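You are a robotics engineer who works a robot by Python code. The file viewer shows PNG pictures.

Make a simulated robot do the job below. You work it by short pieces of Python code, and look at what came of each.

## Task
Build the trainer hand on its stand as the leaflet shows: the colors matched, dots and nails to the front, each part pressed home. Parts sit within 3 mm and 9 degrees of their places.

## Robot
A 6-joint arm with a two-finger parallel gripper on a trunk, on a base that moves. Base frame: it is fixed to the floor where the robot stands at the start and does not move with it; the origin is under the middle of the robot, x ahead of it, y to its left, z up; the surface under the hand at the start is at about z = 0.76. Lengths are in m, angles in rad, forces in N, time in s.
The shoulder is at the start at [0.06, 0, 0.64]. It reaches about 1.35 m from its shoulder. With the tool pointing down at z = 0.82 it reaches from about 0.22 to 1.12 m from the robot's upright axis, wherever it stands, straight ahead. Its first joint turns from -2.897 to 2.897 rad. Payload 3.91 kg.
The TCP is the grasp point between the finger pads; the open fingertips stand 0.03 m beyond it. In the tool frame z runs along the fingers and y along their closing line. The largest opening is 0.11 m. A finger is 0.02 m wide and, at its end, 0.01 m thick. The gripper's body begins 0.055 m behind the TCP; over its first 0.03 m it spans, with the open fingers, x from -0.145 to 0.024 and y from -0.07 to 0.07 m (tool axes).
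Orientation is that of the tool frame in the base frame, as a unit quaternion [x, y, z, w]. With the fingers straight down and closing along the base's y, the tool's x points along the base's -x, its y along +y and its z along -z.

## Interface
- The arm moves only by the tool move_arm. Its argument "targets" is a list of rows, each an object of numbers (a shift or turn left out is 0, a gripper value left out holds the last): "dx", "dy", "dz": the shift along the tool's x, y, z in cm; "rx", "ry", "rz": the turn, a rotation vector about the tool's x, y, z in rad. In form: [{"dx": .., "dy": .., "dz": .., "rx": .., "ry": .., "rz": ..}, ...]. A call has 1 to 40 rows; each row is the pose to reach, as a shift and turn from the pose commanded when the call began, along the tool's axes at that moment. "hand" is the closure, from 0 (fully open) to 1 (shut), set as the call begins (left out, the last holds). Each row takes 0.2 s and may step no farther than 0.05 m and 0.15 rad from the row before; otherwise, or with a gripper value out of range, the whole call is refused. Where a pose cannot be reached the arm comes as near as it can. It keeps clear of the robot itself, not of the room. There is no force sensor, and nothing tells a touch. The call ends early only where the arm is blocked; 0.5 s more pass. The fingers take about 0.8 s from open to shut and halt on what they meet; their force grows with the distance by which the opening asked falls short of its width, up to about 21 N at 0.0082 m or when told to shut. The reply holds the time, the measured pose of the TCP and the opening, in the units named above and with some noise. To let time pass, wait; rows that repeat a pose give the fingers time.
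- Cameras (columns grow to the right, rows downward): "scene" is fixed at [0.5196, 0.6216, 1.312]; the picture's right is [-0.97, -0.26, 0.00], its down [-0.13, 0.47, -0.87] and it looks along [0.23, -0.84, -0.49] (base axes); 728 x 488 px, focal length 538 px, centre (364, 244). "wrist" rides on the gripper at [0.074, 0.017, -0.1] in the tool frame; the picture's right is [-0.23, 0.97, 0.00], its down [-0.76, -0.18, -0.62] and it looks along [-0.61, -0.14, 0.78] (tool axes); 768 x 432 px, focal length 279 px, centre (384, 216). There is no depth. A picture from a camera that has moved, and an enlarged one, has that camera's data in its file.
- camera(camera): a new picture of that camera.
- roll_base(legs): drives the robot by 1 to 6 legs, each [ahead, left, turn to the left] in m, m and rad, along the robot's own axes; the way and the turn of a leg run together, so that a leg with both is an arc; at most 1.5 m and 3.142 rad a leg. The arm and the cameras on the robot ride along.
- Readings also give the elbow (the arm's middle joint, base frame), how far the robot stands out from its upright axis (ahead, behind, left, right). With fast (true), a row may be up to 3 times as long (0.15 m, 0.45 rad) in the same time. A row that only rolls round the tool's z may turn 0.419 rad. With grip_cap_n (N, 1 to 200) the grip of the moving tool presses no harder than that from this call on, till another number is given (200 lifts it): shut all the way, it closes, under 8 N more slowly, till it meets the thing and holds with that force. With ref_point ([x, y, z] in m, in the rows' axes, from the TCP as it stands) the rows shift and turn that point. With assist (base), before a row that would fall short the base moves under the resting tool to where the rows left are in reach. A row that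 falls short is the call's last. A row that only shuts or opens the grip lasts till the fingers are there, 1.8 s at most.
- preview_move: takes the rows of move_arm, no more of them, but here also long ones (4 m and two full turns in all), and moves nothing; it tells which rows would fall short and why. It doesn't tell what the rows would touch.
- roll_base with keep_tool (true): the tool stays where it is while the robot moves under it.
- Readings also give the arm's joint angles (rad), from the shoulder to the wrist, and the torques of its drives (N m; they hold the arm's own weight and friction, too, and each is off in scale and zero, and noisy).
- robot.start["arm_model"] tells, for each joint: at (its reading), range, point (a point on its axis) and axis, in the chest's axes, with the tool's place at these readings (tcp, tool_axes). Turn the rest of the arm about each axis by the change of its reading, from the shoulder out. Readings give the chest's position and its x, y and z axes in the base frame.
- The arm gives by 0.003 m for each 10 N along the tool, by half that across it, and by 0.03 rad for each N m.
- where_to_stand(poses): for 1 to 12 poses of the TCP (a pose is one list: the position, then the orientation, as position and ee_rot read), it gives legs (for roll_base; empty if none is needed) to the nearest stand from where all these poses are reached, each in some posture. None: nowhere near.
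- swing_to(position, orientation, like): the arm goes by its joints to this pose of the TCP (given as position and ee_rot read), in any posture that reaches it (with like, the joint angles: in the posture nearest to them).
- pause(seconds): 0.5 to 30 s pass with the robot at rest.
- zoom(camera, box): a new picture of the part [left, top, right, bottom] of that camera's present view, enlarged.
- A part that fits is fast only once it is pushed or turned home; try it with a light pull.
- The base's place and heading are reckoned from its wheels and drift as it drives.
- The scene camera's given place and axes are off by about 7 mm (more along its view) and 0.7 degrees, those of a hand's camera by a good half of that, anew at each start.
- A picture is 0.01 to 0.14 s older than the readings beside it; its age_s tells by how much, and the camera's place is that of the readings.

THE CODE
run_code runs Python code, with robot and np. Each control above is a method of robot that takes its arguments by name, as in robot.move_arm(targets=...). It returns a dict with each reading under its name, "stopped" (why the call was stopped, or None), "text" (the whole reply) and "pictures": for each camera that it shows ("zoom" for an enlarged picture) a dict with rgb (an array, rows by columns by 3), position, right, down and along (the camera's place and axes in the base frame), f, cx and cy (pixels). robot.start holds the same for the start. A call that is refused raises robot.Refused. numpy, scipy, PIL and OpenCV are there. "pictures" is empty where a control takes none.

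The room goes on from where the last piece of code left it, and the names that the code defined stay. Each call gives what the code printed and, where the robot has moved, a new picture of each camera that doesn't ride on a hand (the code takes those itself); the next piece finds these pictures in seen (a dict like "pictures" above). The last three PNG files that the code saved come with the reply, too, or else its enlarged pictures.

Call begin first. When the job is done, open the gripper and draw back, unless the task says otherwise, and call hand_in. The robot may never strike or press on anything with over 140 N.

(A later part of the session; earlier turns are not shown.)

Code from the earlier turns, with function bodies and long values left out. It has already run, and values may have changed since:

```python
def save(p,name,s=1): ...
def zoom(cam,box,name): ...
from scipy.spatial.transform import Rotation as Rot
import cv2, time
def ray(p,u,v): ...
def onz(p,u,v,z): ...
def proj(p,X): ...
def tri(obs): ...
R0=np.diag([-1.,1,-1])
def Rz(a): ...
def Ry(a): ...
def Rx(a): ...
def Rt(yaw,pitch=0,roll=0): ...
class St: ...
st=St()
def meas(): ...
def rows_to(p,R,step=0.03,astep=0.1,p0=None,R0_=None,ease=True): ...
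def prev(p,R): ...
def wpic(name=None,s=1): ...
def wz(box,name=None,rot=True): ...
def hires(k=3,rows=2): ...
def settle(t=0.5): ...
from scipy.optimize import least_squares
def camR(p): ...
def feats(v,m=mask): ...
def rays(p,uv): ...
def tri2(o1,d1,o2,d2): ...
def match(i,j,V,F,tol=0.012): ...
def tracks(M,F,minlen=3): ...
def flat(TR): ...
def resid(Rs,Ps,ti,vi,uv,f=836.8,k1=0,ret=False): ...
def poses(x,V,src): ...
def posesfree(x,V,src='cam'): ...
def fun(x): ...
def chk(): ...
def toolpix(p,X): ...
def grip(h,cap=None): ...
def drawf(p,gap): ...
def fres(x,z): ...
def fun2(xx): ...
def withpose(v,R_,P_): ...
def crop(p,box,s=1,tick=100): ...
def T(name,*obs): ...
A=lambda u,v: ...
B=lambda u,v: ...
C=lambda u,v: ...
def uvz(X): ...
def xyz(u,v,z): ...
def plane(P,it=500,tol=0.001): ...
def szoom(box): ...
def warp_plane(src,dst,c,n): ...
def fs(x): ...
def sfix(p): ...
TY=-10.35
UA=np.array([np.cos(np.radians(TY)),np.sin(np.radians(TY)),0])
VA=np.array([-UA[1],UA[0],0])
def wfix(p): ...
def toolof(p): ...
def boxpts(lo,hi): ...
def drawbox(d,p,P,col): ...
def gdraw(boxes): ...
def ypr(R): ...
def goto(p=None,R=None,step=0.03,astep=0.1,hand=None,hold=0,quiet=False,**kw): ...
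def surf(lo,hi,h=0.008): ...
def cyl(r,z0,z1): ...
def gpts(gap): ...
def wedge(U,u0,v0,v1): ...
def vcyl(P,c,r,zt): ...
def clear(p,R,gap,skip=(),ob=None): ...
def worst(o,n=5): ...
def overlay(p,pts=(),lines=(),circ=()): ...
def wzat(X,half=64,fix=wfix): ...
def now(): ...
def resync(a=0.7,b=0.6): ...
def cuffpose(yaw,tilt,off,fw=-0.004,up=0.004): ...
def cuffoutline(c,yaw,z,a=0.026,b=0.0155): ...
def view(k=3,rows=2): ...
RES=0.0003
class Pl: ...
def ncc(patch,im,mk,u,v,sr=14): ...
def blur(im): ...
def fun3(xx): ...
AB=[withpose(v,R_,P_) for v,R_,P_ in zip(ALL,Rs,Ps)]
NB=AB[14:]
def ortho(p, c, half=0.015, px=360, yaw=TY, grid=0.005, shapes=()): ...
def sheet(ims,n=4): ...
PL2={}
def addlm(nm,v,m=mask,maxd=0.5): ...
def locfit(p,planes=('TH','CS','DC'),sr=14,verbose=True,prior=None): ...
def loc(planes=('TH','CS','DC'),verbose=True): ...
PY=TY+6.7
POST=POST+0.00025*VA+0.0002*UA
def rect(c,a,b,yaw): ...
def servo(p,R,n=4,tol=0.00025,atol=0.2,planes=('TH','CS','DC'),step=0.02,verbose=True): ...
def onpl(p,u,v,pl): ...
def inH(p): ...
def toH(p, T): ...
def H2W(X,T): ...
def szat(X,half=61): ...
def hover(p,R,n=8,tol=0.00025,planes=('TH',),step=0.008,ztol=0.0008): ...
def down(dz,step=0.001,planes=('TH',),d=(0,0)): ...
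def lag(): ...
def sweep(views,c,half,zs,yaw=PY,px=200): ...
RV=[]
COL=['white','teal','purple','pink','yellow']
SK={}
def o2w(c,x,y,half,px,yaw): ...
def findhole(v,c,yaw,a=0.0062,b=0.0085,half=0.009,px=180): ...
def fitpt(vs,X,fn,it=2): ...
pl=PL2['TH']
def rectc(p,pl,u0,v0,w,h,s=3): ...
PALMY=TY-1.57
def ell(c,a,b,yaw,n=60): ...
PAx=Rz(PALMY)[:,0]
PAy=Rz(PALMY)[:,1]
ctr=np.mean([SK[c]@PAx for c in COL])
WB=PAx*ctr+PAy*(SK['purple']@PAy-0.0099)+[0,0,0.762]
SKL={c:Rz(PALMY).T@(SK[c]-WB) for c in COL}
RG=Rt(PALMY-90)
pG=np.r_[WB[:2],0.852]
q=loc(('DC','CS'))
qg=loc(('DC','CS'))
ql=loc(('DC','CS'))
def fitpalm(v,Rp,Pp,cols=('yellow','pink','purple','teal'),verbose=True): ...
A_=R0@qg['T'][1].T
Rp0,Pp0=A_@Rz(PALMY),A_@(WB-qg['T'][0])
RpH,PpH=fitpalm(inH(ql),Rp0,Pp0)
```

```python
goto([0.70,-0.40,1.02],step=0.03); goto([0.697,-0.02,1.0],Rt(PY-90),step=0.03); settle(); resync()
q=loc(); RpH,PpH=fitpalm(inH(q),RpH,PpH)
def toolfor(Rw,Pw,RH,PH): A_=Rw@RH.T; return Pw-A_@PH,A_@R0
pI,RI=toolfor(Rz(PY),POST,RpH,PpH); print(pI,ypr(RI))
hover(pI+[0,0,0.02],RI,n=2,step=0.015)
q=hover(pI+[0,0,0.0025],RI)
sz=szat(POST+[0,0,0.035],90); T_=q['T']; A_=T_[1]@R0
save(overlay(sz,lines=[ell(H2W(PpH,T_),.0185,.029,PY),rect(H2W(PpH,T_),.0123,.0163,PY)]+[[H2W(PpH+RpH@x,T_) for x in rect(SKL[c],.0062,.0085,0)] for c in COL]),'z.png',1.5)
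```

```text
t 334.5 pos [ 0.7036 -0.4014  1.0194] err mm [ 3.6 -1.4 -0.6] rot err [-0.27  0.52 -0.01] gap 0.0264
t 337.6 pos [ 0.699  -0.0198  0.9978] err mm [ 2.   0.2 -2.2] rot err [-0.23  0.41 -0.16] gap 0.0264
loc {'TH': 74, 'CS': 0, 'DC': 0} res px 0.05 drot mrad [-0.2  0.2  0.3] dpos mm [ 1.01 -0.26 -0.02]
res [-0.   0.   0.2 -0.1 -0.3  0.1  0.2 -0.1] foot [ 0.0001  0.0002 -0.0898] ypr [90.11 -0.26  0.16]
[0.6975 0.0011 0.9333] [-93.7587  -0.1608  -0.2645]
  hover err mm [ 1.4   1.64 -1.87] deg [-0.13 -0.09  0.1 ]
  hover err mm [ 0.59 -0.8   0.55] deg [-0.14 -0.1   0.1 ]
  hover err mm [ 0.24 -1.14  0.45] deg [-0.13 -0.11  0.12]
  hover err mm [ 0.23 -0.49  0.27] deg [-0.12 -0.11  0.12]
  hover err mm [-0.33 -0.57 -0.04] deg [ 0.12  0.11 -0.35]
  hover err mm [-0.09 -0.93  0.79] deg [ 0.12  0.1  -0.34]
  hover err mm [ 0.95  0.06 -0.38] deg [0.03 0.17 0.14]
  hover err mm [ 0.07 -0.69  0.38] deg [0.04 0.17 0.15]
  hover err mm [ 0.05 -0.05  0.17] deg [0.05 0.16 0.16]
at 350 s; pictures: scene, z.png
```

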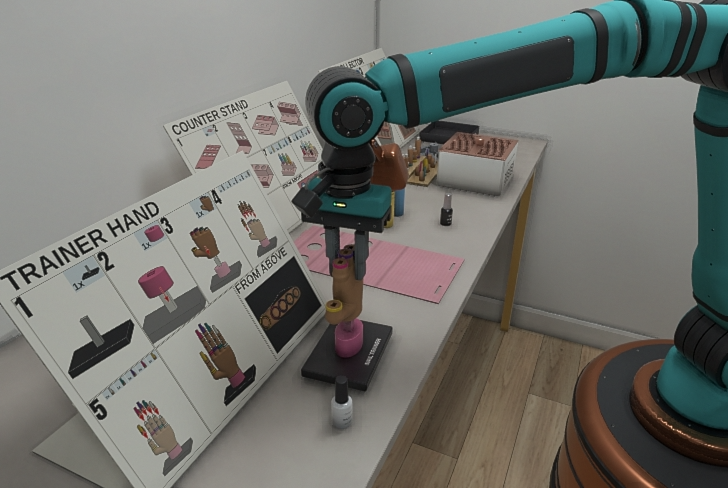

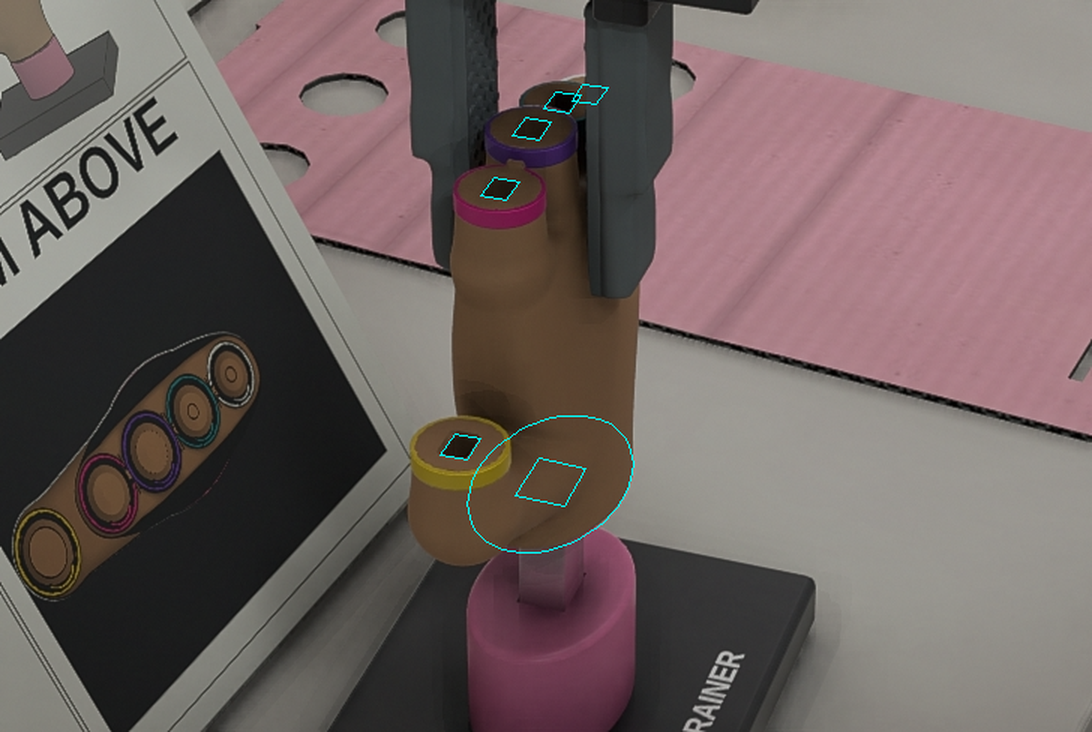

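```python
def dn(dz,step=0.001,d=(0,0),ref=None,tgt=None):
    goto(st.p+[d[0],d[1],-dz],step=step,quiet=True); q=loc(('TH','CS'),False); st.q=q; tp,tR=q['T']; tq=st.r['joint torques']
    X=H2W(st.ref,q['T'])
    print('lag %.2f | part end - target mm'%((tp-st.p)[2]*1e3),np.round((X-st.tgt)*1e3,2),'deg',np.round(np.degrees(Rot.from_matrix(tR@st.R.T).as_rotvec()),2),'tq',tq[0],tq[1],tq[3],tq[4],tq[5],'gap',st.r['finger_gap']); return q
st.ref=PpH; st.tgt=POST
for dz in(0.002,0.002,0.002,0.003,0.005,0.006):
    dn(dz)
    if lag()>0.0022: break
fitpalm(inH(st.q),RpH,PpH); save(szat(POST+[0,0,0.02],90),'z.png')
```

```text
lag -0.20 | part end - target mm [-0.17  0.59  0.3 ] deg [0.04 0.17 0.15] tq -0.23 -35.51 -28.42 -0.11 -0.1 gap 0.0264
lag 0.19 | part end - target mm [-0.    0.55 -1.31] deg [-0.25 -0.13  0.14] tq -0.3 -34.24 -28.98 0.31 -0.39 gap 0.0264
lag -0.72 | part end - target mm [ 0.06  0.55 -4.22] deg [-0.13 -0.2   0.19] tq -0.27 -34.83 -28.2 0.14 -0.28 gap 0.0264
lag -0.01 | part end - target mm [ 0.08  0.32 -6.51] deg [ 0.04 -0.14  0.16] tq 0.17 -34.68 -29.0 -0.14 -0.17 gap 0.0264
lag -0.28 | part end - target mm [  0.09   0.63 -11.78] deg [-0.14 -0.23  0.16] tq -0.41 -34.92 -28.52 0.23 -0.21 gap 0.0264
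lag 0.09 | part end - target mm [ -0.01   0.67 -17.41] deg [ 0.02 -0.24  0.13] tq -0.25 -35.59 -29.03 -0.07 -0.08 gap 0.0264
res [-0.   0.   0.  -0.1 -0.1  0.3  0.  -0.2] foot [ 0.0009  0.     -0.0899] ypr [89.92 -0.06 -0.56]
at 360 s; pictures: scene, z.png
```

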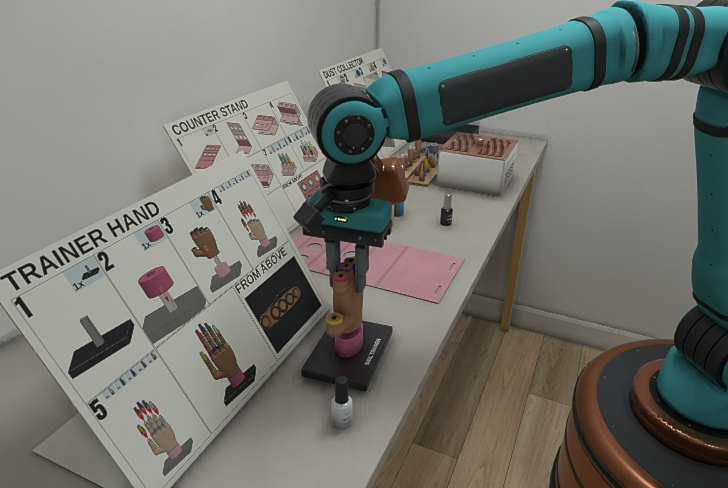

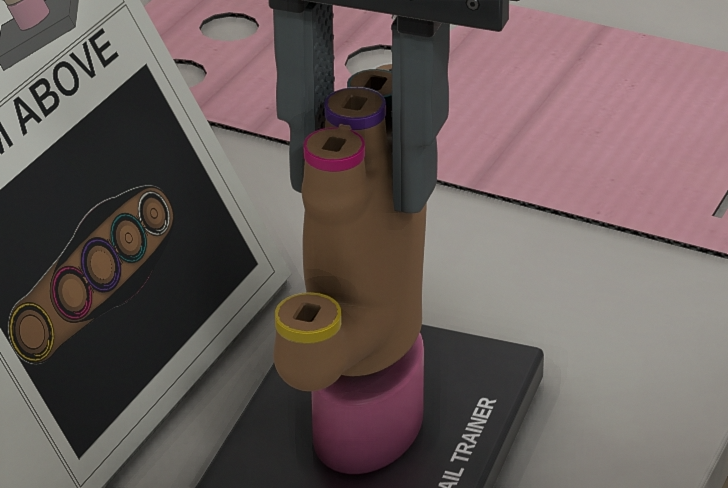

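```python
dn(0.005,d=(0,-0.0005))
for dz in(0.003,0.0015,0.0015,0.0015,0.0015,0.0015,0.0015,0.0015,0.0015,0.0015):
    dn(dz)
    if lag()>0.008: break
Rp_,Pp_=fitpalm(st.q,Rz(PY),np.r_[POST[:2],0.8143]); fitpalm(inH(st.q),RpH,PpH); save(szat(POST+[0,0,0.0],70),'z.png')
```

```text
lag -1.21 | part end - target mm [ -0.06   0.59 -23.71] deg [ 0.21 -0.24  0.18] tq 1.2 -35.2 -28.1 -0.31 0.14 gap 0.0264
lag 0.77 | part end - target mm [  0.08   0.55 -24.73] deg [ 0.23 -0.19  0.17] tq 0.72 -35.08 -28.2 -0.47 0.02 gap 0.0264
lag -0.01 | part end - target mm [ -0.04   0.42 -27.01] deg [ 0.22 -0.3   0.16] tq 0.73 -35.59 -28.18 -0.4 0.23 gap 0.0264
lag -0.04 | part end - target mm [ -0.13   0.35 -28.54] deg [ 0.29 -0.13  0.2 ] tq 0.72 -35.79 -28.93 -0.4 -0.04 gap 0.0264
lag 1.46 | part end - target mm [ -0.15   0.36 -28.54] deg [ 0.29 -0.14  0.2 ] tq 0.37 -35.1 -24.58 -0.26 0.64 gap 0.0264
lag 2.95 | part end - target mm [ -0.12   0.28 -28.55] deg [ 0.2  -0.14  0.2 ] tq -1.2 -31.03 -23.46 0.19 0.0 gap 0.0264
lag 4.42 | part end - target mm [ -0.1    0.22 -28.58] deg [ 0.16 -0.15  0.21] tq 0.04 -29.45 -22.25 -0.28 -0.24 gap 0.0264
lag 5.92 | part end - target mm [ -0.1    0.21 -28.58] deg [ 0.16 -0.16  0.21] tq 0.75 -26.76 -18.09 -0.44 -0.2 gap 0.0264
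lag 7.42 | part end - target mm [ -0.09   0.21 -28.58] deg [ 0.16 -0.16  0.21] tq 1.26 -24.07 -14.9 -0.68 -0.12 gap 0.0264
lag 8.92 | part end - target mm [ -0.08   0.2  -28.58] deg [ 0.15 -0.17  0.21] tq 1.03 -23.07 -13.53 -0.6 -0.08 gap 0.0264
res [ 0.   0.  -0.1 -0.1  0.1  0.3 -0.  -0.1] foot [0.697  0.0009 0.8148] ypr [-3.67  0.06  0.12]
res [-0.   0.   0.1 -0.1 -0.1  0.1  0.1 -0.1] foot [ 0.0001 -0.0001 -0.0899] ypr [89.76  0.05  0.11]
at 372 s; pictures: scene, z.png
```

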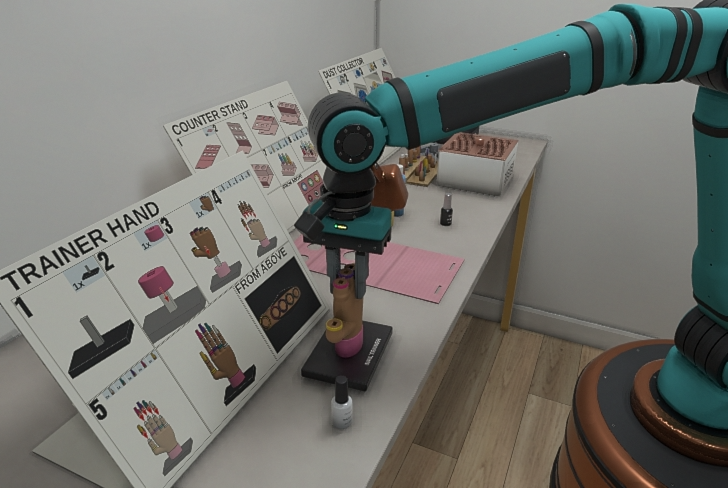

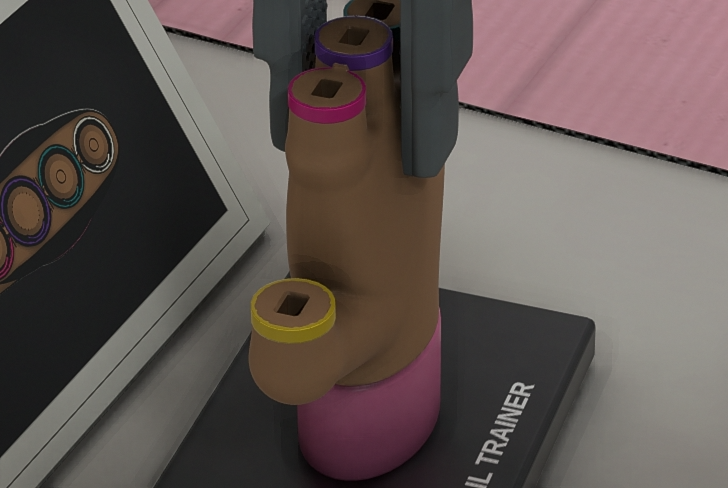

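```python
a0=szat(POST-[0,0,0.02],70)['rgb']
for dz in(-0.0085,-0.001,-0.001,-0.001,-0.001):
    dn(dz,0.003)
    if lag()<-0.002: break
fitpalm(st.q,Rp_,Pp_); save(np.hstack([a0,szat(POST-[0,0,0.02],70)['rgb']]),'z.png')
```

```text
lag 0.42 | part end - target mm [ -0.09   0.19 -28.58] deg [ 0.14 -0.16  0.22] tq 1.2 -33.41 -25.74 -0.53 -0.11 gap 0.0264
lag -0.58 | part end - target mm [ -0.09   0.19 -28.58] deg [ 0.14 -0.16  0.22] tq 1.78 -34.32 -27.53 -0.5 -0.03 gap 0.0264
lag -1.58 | part end - target mm [ -0.09   0.2  -28.58] deg [ 0.13 -0.16  0.22] tq 1.19 -39.16 -31.92 -0.5 -0.1 gap 0.0264
lag -2.58 | part end - target mm [ -0.08   0.19 -28.58] deg [ 0.14 -0.16  0.22] tq 2.21 -39.22 -32.34 -0.56 -0.09 gap 0.0264
res [-0.   0.   0.1 -0.2 -0.1  0.3  0.  -0.2] foot [0.697  0.0009 0.8148] ypr [-3.66  0.08  0.07]
at 375 s; pictures: scene, z.png
```

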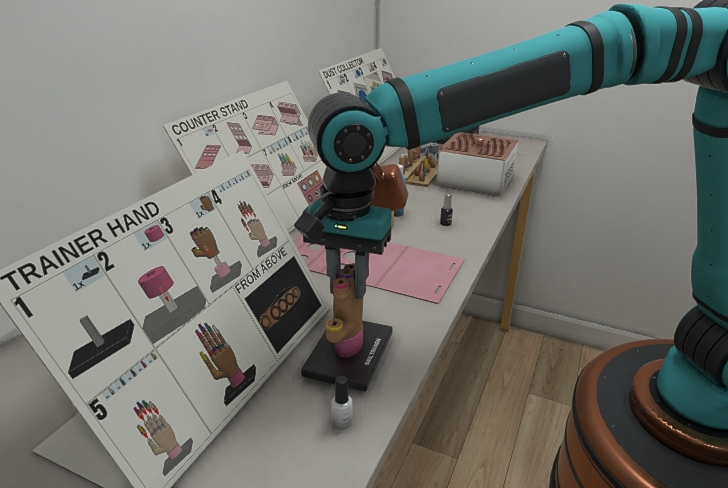

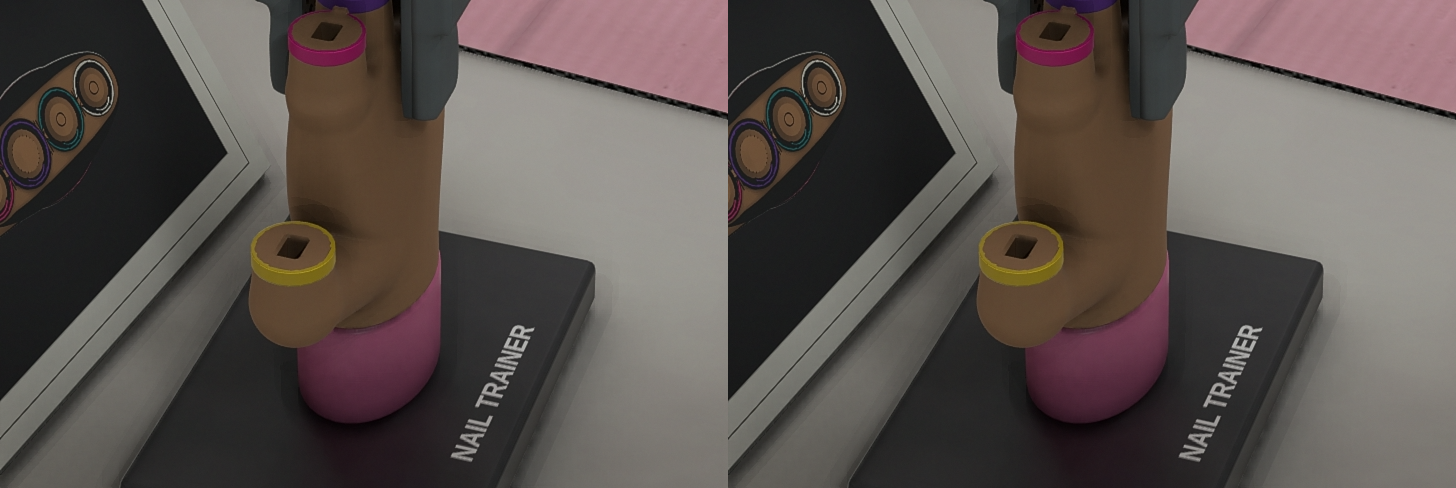

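```python
dn(0.003); grip(1-0.05/0.11,200); goto(st.p+[0,0,0.06],step=0.015); q=loc()
RpW,PpW=fitpalm(q,Rp_,Pp_,cols=('yellow','pink','purple','teal','white'))
SKW={c:PpW+RpW@SKL[c] for c in COL}; print(SKW); HY=np.degrees(np.arctan2(RpW[1,0],RpW[0,0]))
save(q,'w.png',0.5)
o1=dict(pink=(1132,38),white=(1146,86),teal=(1155,133),yellow=(1168,162),purple=(1174,200))
o3=dict(pink=(1198,408),white=(1158,413),teal=(1119,430),yellow=(1089,431),purple=(1045,453))
FT={}
for c in COL: FT[c]=T(c,(RV[1],(o1[c][0]-768)*3,o1[c][1]*3),(RV[3],(o3[c][0]-768)*3,(o3[c][1]-288)*3))
order=['pink','white','teal','yellow','purple']
save(sheet([ortho(v,FT[c],0.0125,300) for v in(RV[1],RV[2],RV[3],RV[4],RV[5]) for c in order],5),'m.png')
```

```text
lag 0.43 | part end - target mm [ -0.09   0.18 -28.57] deg [ 0.13 -0.17  0.23] tq -1.43 -32.61 -26.91 0.2 -0.32 gap 0.0264
gap 0.0506 None
t 379.0 pos [0.6972 0.0006 0.9638] err mm [-0.3 -0.  -0.5] rot err [ 0.07 -0.03 -0.21] gap 0.0506
loc {'TH': 75, 'CS': 0, 'DC': 0} res px 0.05 drot mrad [ 0.6  0.4 -0.6] dpos mm [ 0.47 -1.25  0.84]
res [-0.   0.   0.1 -0.1 -0.2  0.   0.1  0.2 -0.  -0.1] foot [0.6969 0.001  0.8147] ypr [-3.77  0.12  0.18]
{'white': array([ 0.695 , -0.0293,  0.9058]), 'teal': array([ 0.6963, -0.0099,  0.9139]), 'purple': array([0.6977, 0.0106, 0.918 ]), 'pink': array([0.6991, 0.0311, 0.9141]), 'yellow': array([0.7008, 0.0586, 0.8639])}
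white [ 0.7534 -0.7589  0.8115] [[-1.6, -2.6], [-2.1, 1.6]]
teal [ 0.7472 -0.7939  0.8295] [[-0.1, -0.2], [-0.2, 0.2]]
purple [ 0.7383 -0.8657  0.8332] [[0.6, 1.2], [1.1, -1.0]]
pink [ 0.7587 -0.7229  0.8238] [[-0.1, -0.1], [-0.1, 0.1]]
yellow [ 0.7442 -0.8299  0.8111] [[-6.1, -9.4], [-8.2, 8.0]]
at 380 s; pictures: scene, w.png, m.png
```

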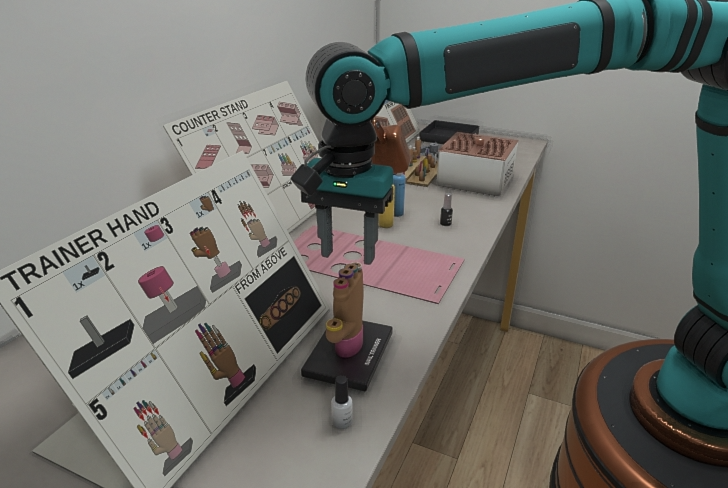

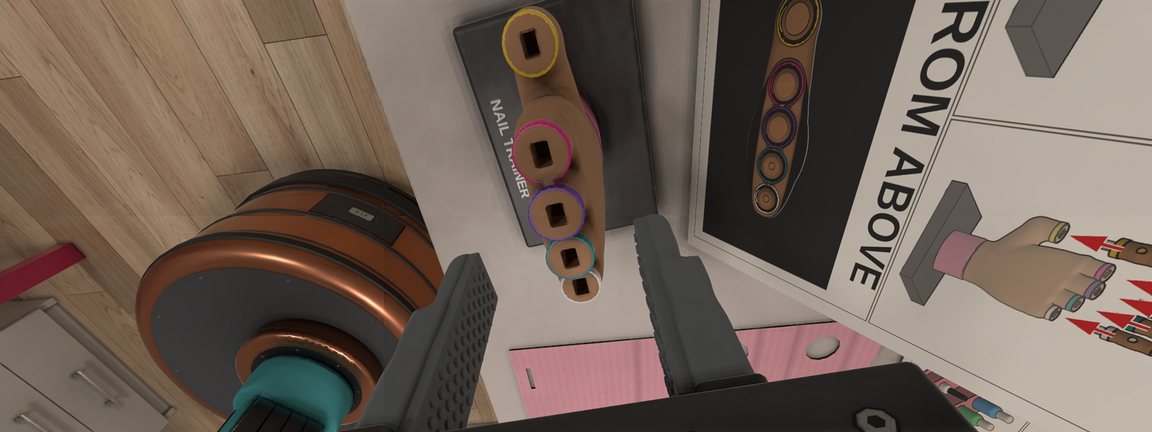

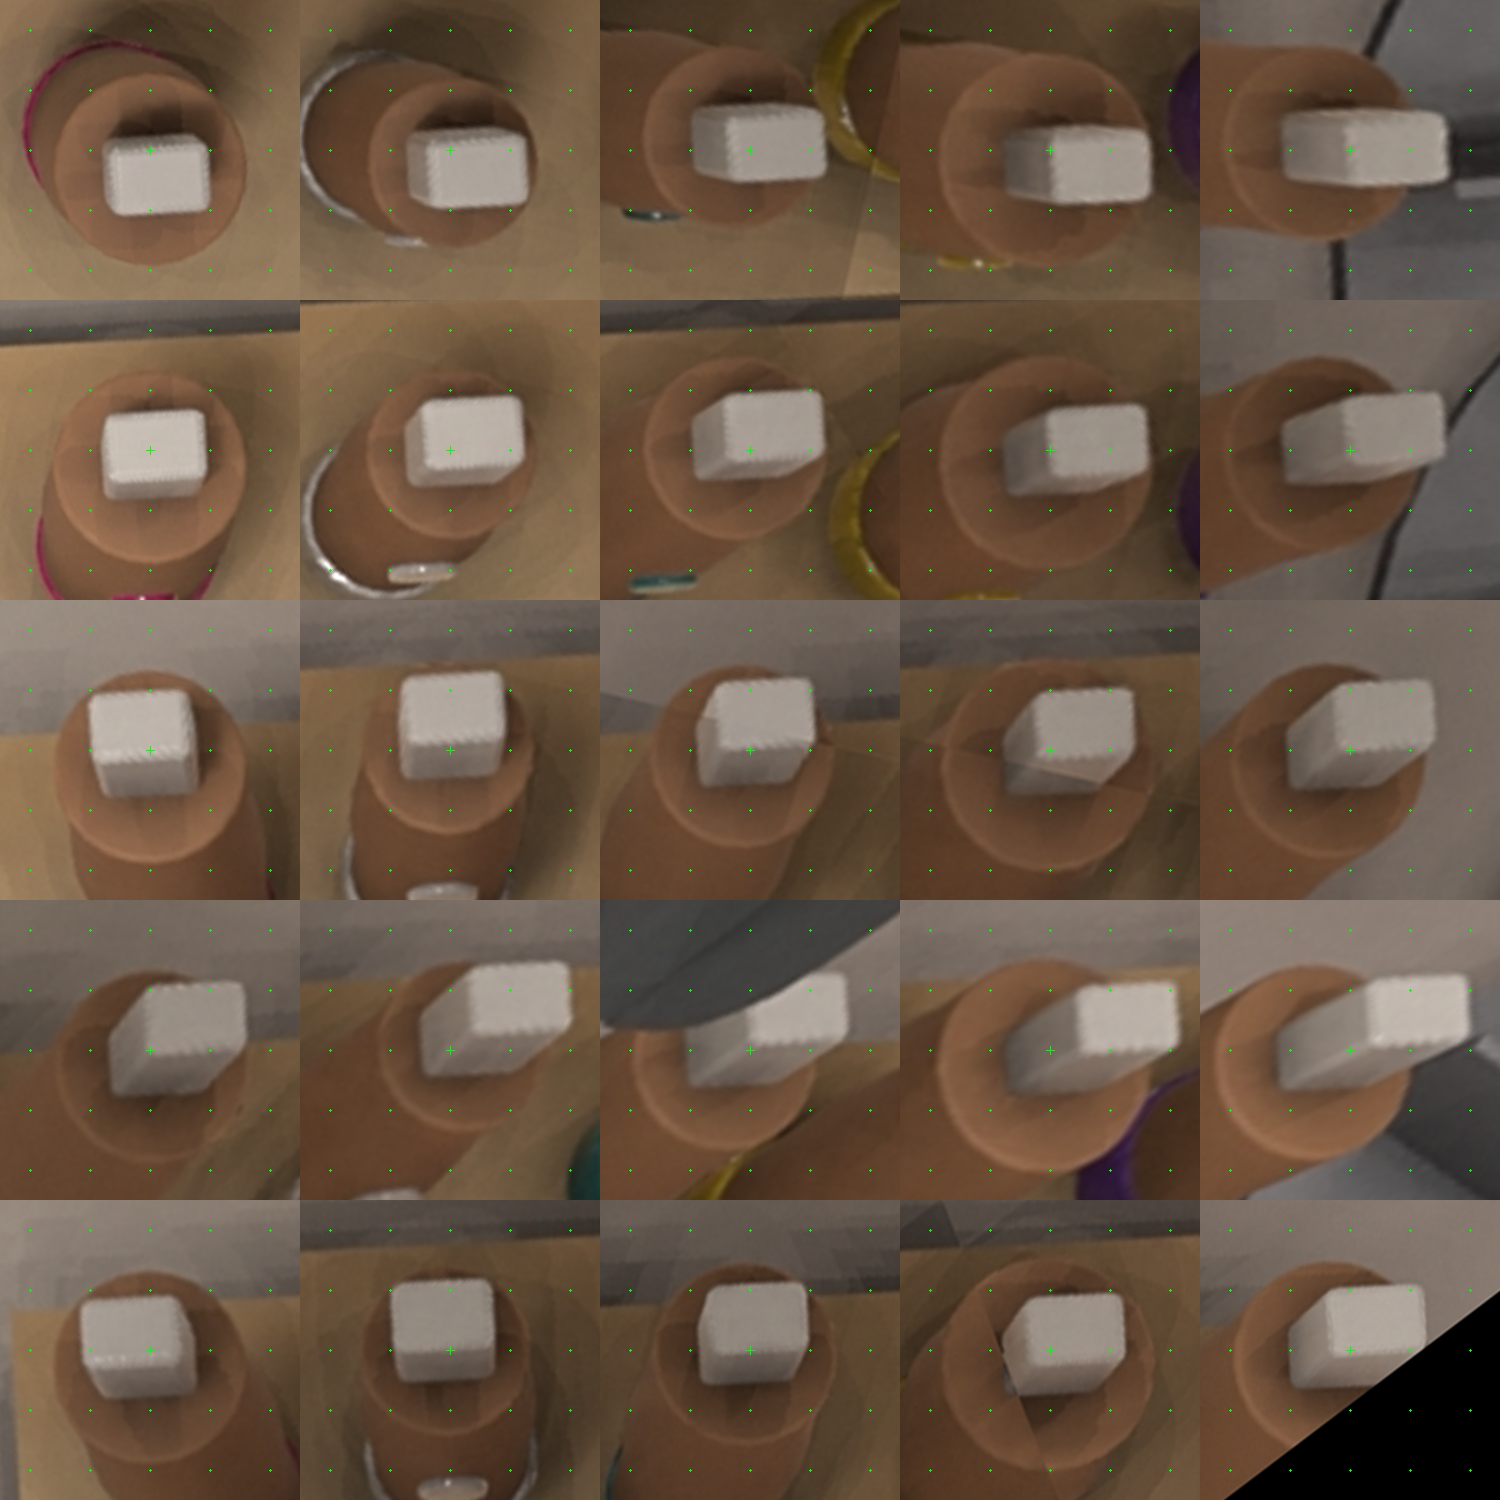

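```python
cc=[[(158,178),(177,171),(177,146),(202,166),(201,149)],[(154,146),(171,133),(174,127),(198,141),(196,129)],[(141,126),(152,108),(165,114),(185,124),(186,116)],[(196,117),(221,98),(198,109),(229,118),(217,109)],[(132,132),(142,115),(158,118),(176,129),(176,120)]]
FT0=dict(FT)
for j,c in enumerate(order):
    FT[c]=T(c,*[(RV[1+i],*proj(RV[1+i],o2w(FT0[c],*cc[i][j],0.0125,300,TY))) for i in range(5)])
d=FT['pink']-FT['purple']; RY=np.degrees(np.arctan2(-d[0],d[1])); print('rack yaw',RY)
RC_=FT['teal']
print('upper step',sweep([RV[1],RV[2],RV[3],RV[5]],FT['pink']+0.016*UA+0.014*VA,0.005,np.arange(0.765,0.795,0.0003)))
print('lower step',sweep([RV[0],RV[1],RV[2],RV[3]],FT['pink']-0.03*UA+0.014*VA,0.005,np.arange(0.760,0.785,0.0003)))
save(sheet([ortho(v,np.r_[(RC_-0.025*UA)[:2],0.785],0.095,700,RY,0.01) for v in (RV[1],RV[3],RV[2],AB[6])],2),'m.png')
save(szat(np.r_[RC_[:2],0.79],40),'z.png',1.5)
```

```text
pink [ 0.7572 -0.7226  0.8331] [[0.1, 0.7], [-0.6, 0.6], [0.4, 0.2], [0.4, -0.2], [0.1, 0.2]]
white [ 0.7526 -0.7582  0.8233] [[-0.3, 0.2], [-0.4, 0.4], [-0.1, 0.3], [0.5, -0.1], [0.2, 0.1]]
teal [ 0.7479 -0.794   0.8352] [[-0.1, 0.0], [-0.1, 0.2], [0.2, 0.0], [0.2, -0.1], [-0.1, -0.0]]
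yellow [ 0.7433 -0.8299  0.8191] [[-0.2, -0.1], [-0.1, 0.1], [0.0, 0.1], [0.3, 0.0], [-0.2, -0.1]]
purple [ 0.7387 -0.8656  0.8391] [[-0.2, -0.5], [0.0, 0.0], [0.3, 0.2], [-0.5, -0.2], [-0.8, -0.2]]
rack yaw -7.372580770011069
upper step (np.float64(0.7781999999999986), np.float32(0.14775018))
lower step (np.float64(0.769299999999999), np.float32(0.45007154))
at 380 s; pictures: m.png, z.png
```

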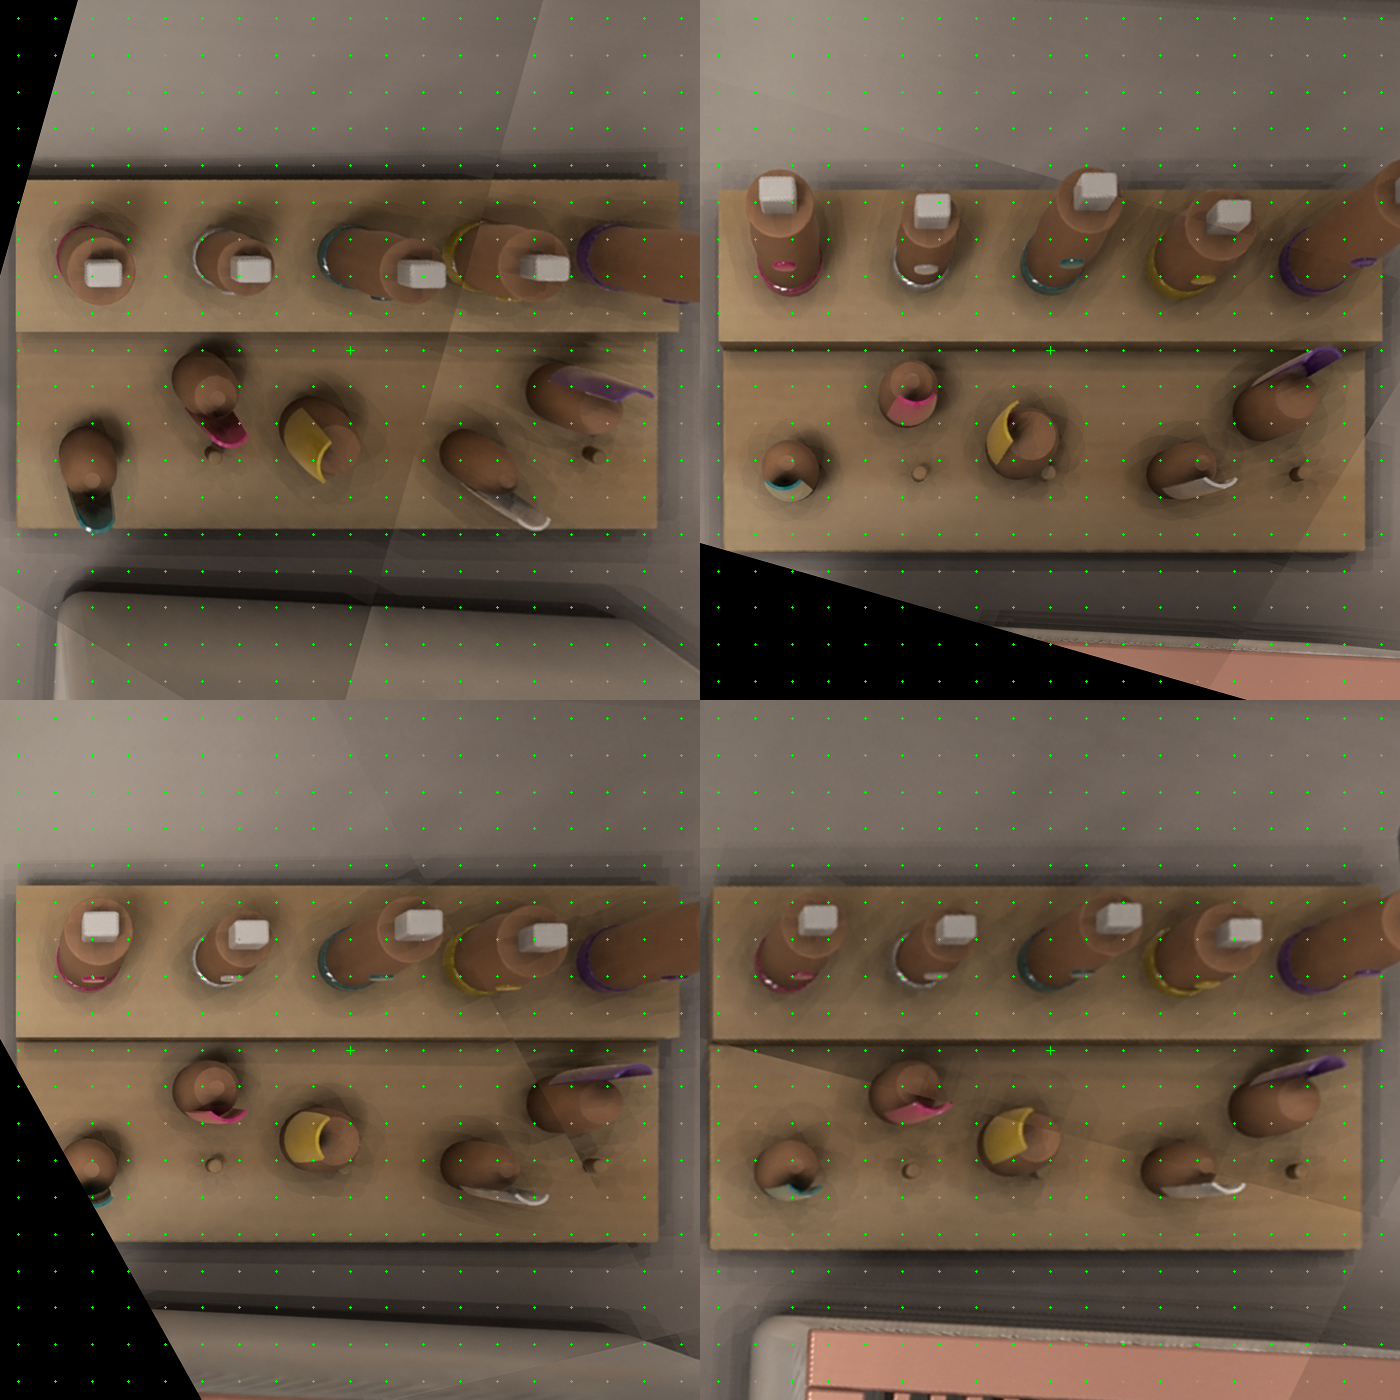

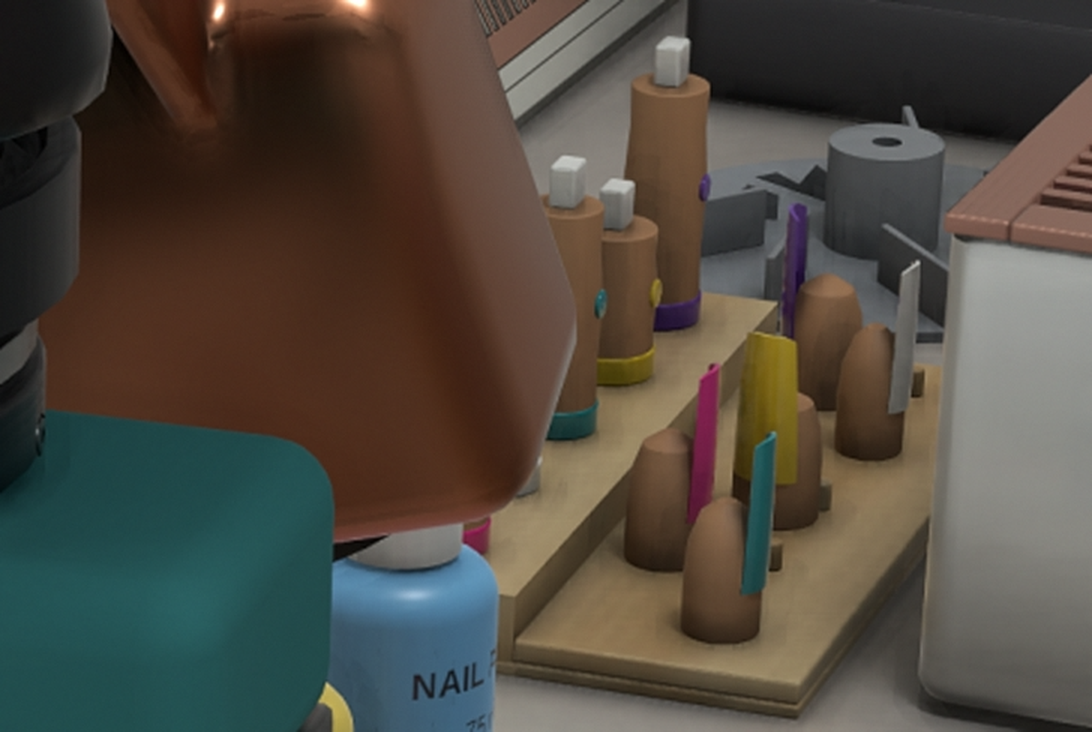

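```python
def hover(p,R,n=8,tol=0.00025,planes=('TH','CS','DC'),step=0.008,ztol=0.0008,ref=(0,0,0),atol=0.006):
    p=np.array(p,float); goto(p,R,step=step,quiet=True); tg=H2W(ref,(p,R)); log=[]
    for i in range(n):
        q=loc(planes,False); st.q=q; tp,tR=q['T']
        e=H2W(ref,q['T'])-tg; rv=Rot.from_matrix(tR@R.T).as_rotvec(); log.append(np.round(e*1e3,2).tolist())
        if (np.linalg.norm(e[:2])<tol and abs(e[2])<ztol and np.abs(rv).max()<atol) or i==n-1: break
        g=0.9 if np.linalg.norm(e)>0.0012 else 0.6
        rv2=rv*(0.6 if np.abs(rv).max()>0.003 else 0)
        st.p=st.p+g*e-np.cross(rv2,tg-p); st.R=Rot.from_rotvec(rv2).as_matrix()@st.R; goto(p,R,quiet=True)
    print('hover',len(log),'tries, last',log[-2:],'deg',np.round(np.degrees(rv),2))
    return q
ZB=0.779
def to_rack(p,R,gap):
    goto([st.p[0],st.p[1],max(st.p[2],1.06)],step=0.02,quiet=True)
    goto([0.72,-0.45,1.04],Rt(-97),step=0.04,hand=1-gap/0.11,quiet=True)
    goto([p[0],p[1],0.97],R,step=0.04,quiet=True); settle(); resync(0.8,0.7)
def approach_finger(c,up=0.010):
    RG=Rt(RY-90); pG=np.r_[FT[c][:2],ZB+up+0.03]-0.0004*UA
    print(worst(clear(pG,RG,0.03,('rack','palm')),3))
    to_rack(pG,RG,0.029)
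    hover(np.r_[pG[:2],FT[c][2]+0.036],RG,n=3,tol=0.0008,step=0.02)
    hover(pG,RG,n=5,tol=0.0005,step=0.006); st.pG,st.RG=pG,RG
approach_finger('yellow',0.008)
save(st.q,'w.png',0.5); save(szat(np.r_[FT['yellow'][:2],0.80],45),'z.png')
```

```text
[('fing-table', 27), ('fing-DC', 65), ('body-DC', 80)]
hover 2 tries, last [[1.11, 1.34, 1.54], [0.08, 0.01, -0.26]] deg [-0.21 -0.03 -0.03]
hover 1 tries, last [[-0.31, -0.14, 0.25]] deg [-0.2  -0.06 -0.  ]
at 393 s; pictures: scene, w.png, z.png
```

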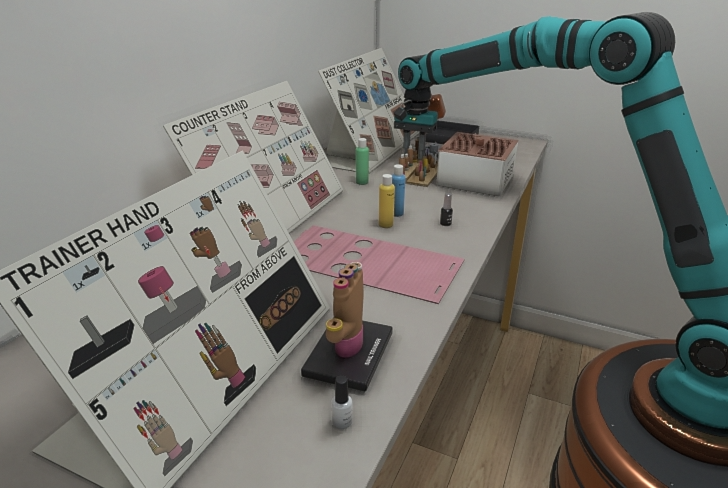

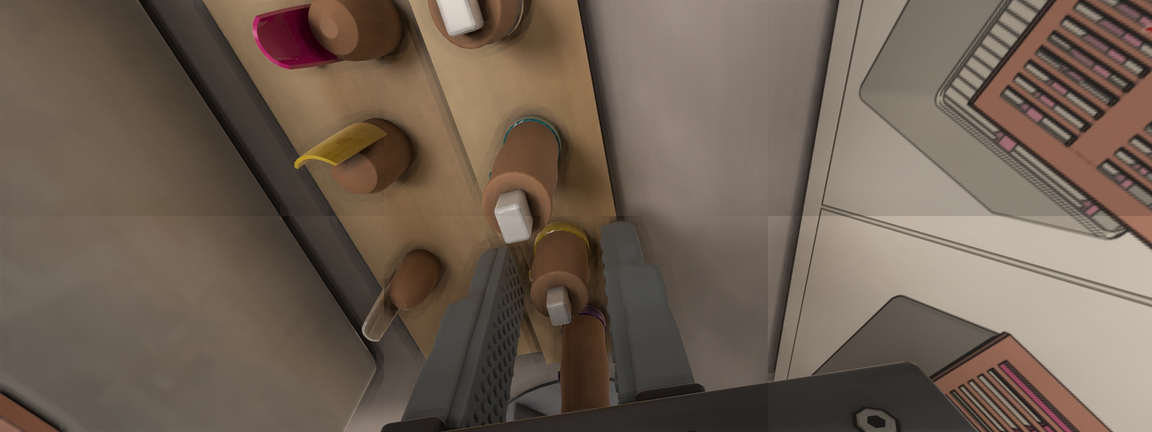

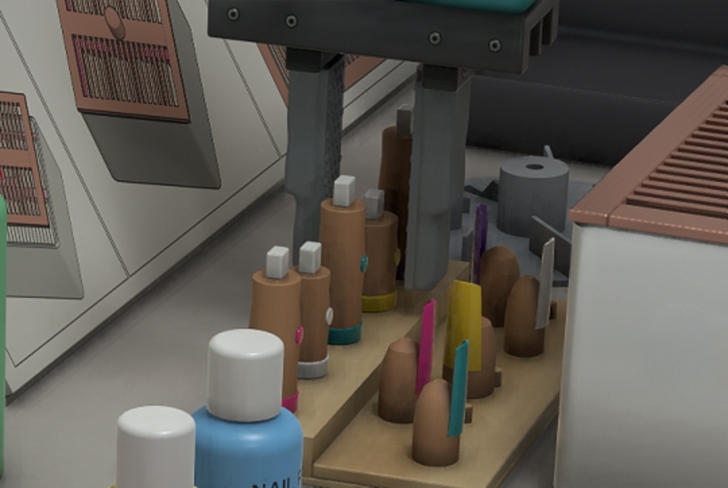

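```python
def hz6(): return inH(wz([316,135,444,207])),inH(wz([316,170,444,242]))
def grab_lift():
    pre=wz([290,130,482,238])
    grip(1,5); grip(1,200); qg=loc(('DC','CS'),False); st.qg=qg; g1=wz([290,130,482,238])
    print('grasp pose err',np.round((qg['T'][0]-st.pG)*1e3,2),ypr(qg['T'][1]),st.r['joint torques'])
    for dz in(0.004,0.006,0.012):
        goto(st.p+[0,0,dz],step=0.002,quiet=True); q=loc(('DC','CS'),False); print(np.round((q['T'][0]-st.p)*1e3,2),st.r['joint torques'],st.r['finger_gap'])
        assert q['T'][0][2]-st.p[2]>-0.003
    g2=wz([290,130,482,238]); sz=szat(st.pG-[0,0,0.015],45)
    save(sheet([pre['rgb'],g1['rgb'],g2['rgb'],cv2.resize(sz['rgb'],(768,515))[40:472]],2),'m.png')
grab_lift()
```

```text
gap 0.018 None
gap 0.017 None
grasp pose err [-0.45 -0.11  0.63] [-97.3476   0.2704  -0.2469] [-0.34, -42.88, 0.34, -26.84, -0.14, -0.21, 0.16]
[ 0.02 -0.94 -0.28] [-0.06, -42.62, 0.53, -27.24, -0.03, -0.19, 0.07] 0.017
[-0.3  -1.17 -0.14] [-0.12, -42.72, 0.4, -27.07, -0.09, -0.18, 0.14] 0.017
[-0.32 -0.7   0.11] [0.23, -42.56, 1.01, -27.43, -0.05, -0.24, 0.15] 0.017
at 401 s; pictures: scene, m.png
```

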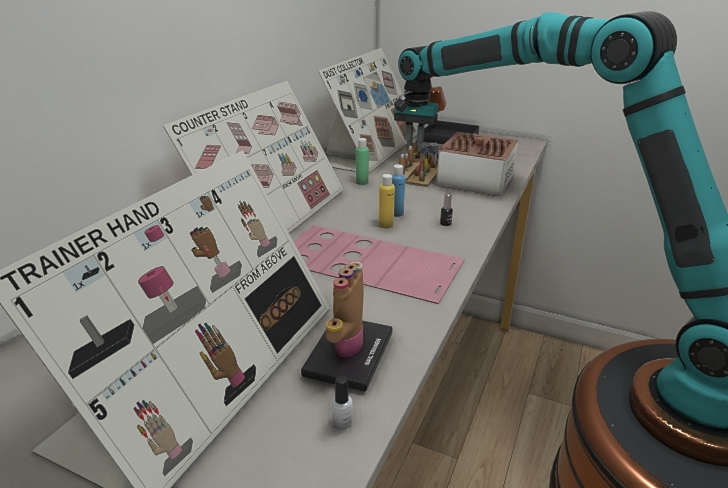

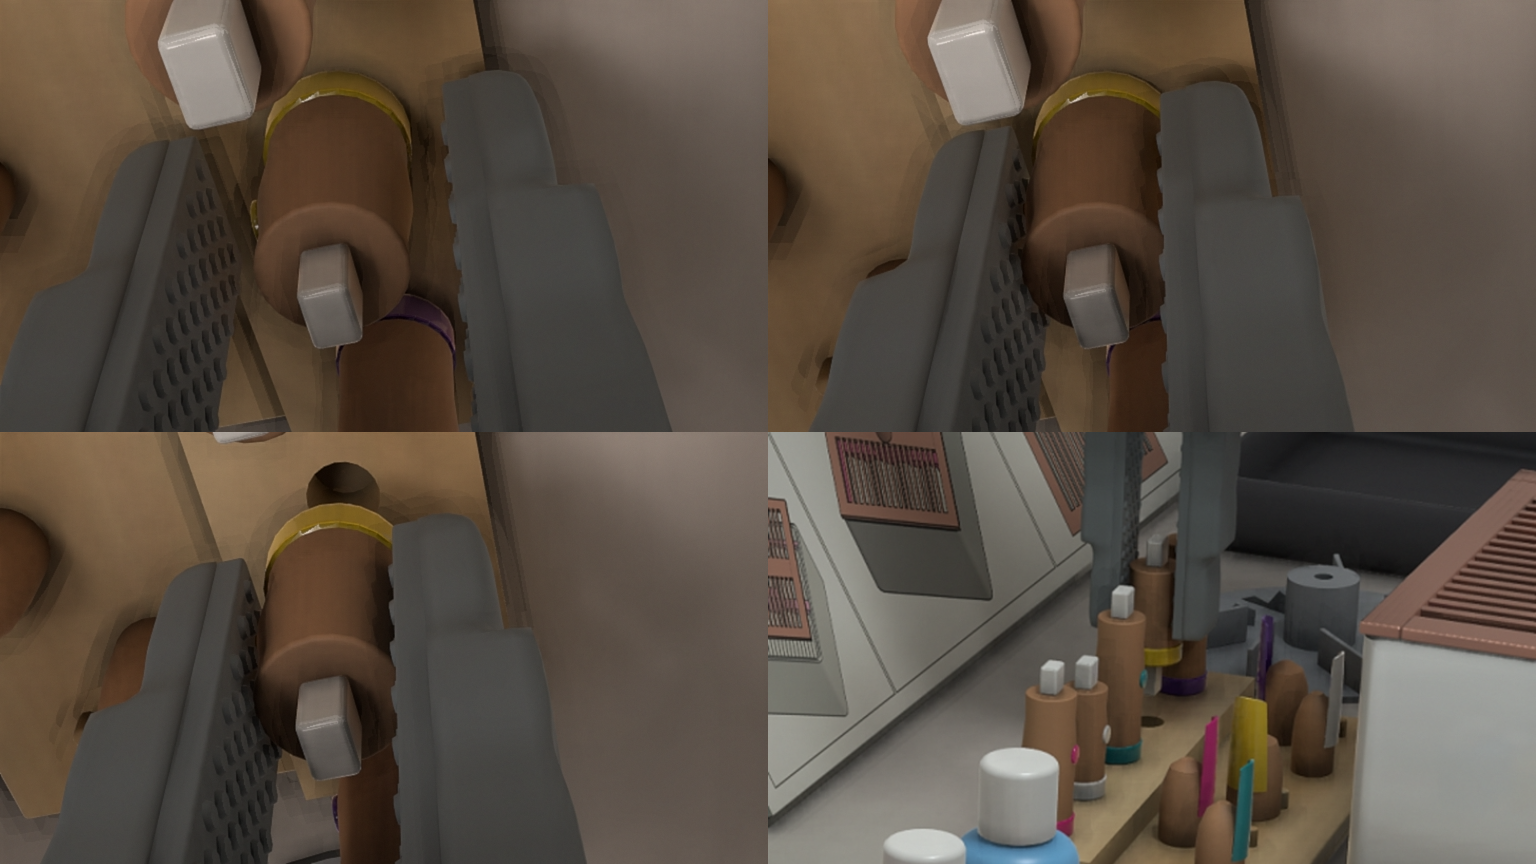

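```python
def to_stand(p,R):
    goto([st.p[0],st.p[1],0.90],step=0.012,quiet=True)
    goto([st.p[0],st.p[1],1.0],step=0.025,quiet=True)
    goto([0.71,-0.40,1.07],Rt(-95),step=0.035,quiet=True)
    goto([p[0],p[1],1.075],R,step=0.035,quiet=True); settle(); resync(0.8,0.7)
def inhand_prior(c,Pw,yaw):
    A_=R0@st.qg['T'][1].T; return A_@Rz(yaw),A_@(Pw-st.qg['T'][0])
PEG=0.012
def fmodel(c,Rw,Pw,r=0.009):   # Pw: centre of the finger's base
    L=FT[c][2]-ZB; f=lambda pts:[Pw+Rw@np.array(x) for x in pts]
    return [f(rect([0,0,L],.0057,.008,0)),f(rect([0,0,-PEG],.0057,.008,0)),f(ell([0,0,0],r,r,0))]
def checkf(c,r=0.0095):
    q=st.q; T_=q['T']; Rw=T_[1]@R0@st.RH; Pw=H2W(st.PH,T_)
    sz=szat(Pw+[0,0,0.008],45); wzp=inH(wz([300,125,460,215]))
    L=fmodel(c,Rw,Pw,r)+[rect(SKW[c],.0062,.0085,HY)]
    a=overlay(sz,lines=L); b=overlay(wzp,lines=fmodel(c,st.RH,st.PH,r)); 
    save(np.hstack([cv2.resize(a[:,180:550],None,fx=1.77,fy=1.77,interpolation=cv2.INTER_CUBIC)[:864],cv2.resize(b[:,170:600],None,fx=2,fy=2,interpolation=cv2.INTER_CUBIC)]),'m.png'); return sz,wzp
c='yellow'
st.RH,st.PH=inhand_prior(c,np.r_[FT[c][:2],ZB],RY); print(st.PH)
pI,RI=toolfor(Rz(HY),SKW[c],st.RH,st.PH); print(pI,ypr(RI))
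to_stand(pI,RI)
hover(pI+[0,0,0.026],RI,n=3,tol=0.0006,step=0.015)
sz,wzp=checkf(c)
```

```text
[ 0.      0.001  -0.0386]
[0.7    0.0585 0.9026] [-93.7417   0.2704  -0.2469]
hover 3 tries, last [[0.09, 0.08, 0.35], [-0.07, 0.37, 0.76]] deg [ 0.19 -0.05 -0.05]
at 417 s; pictures: scene, m.png
```

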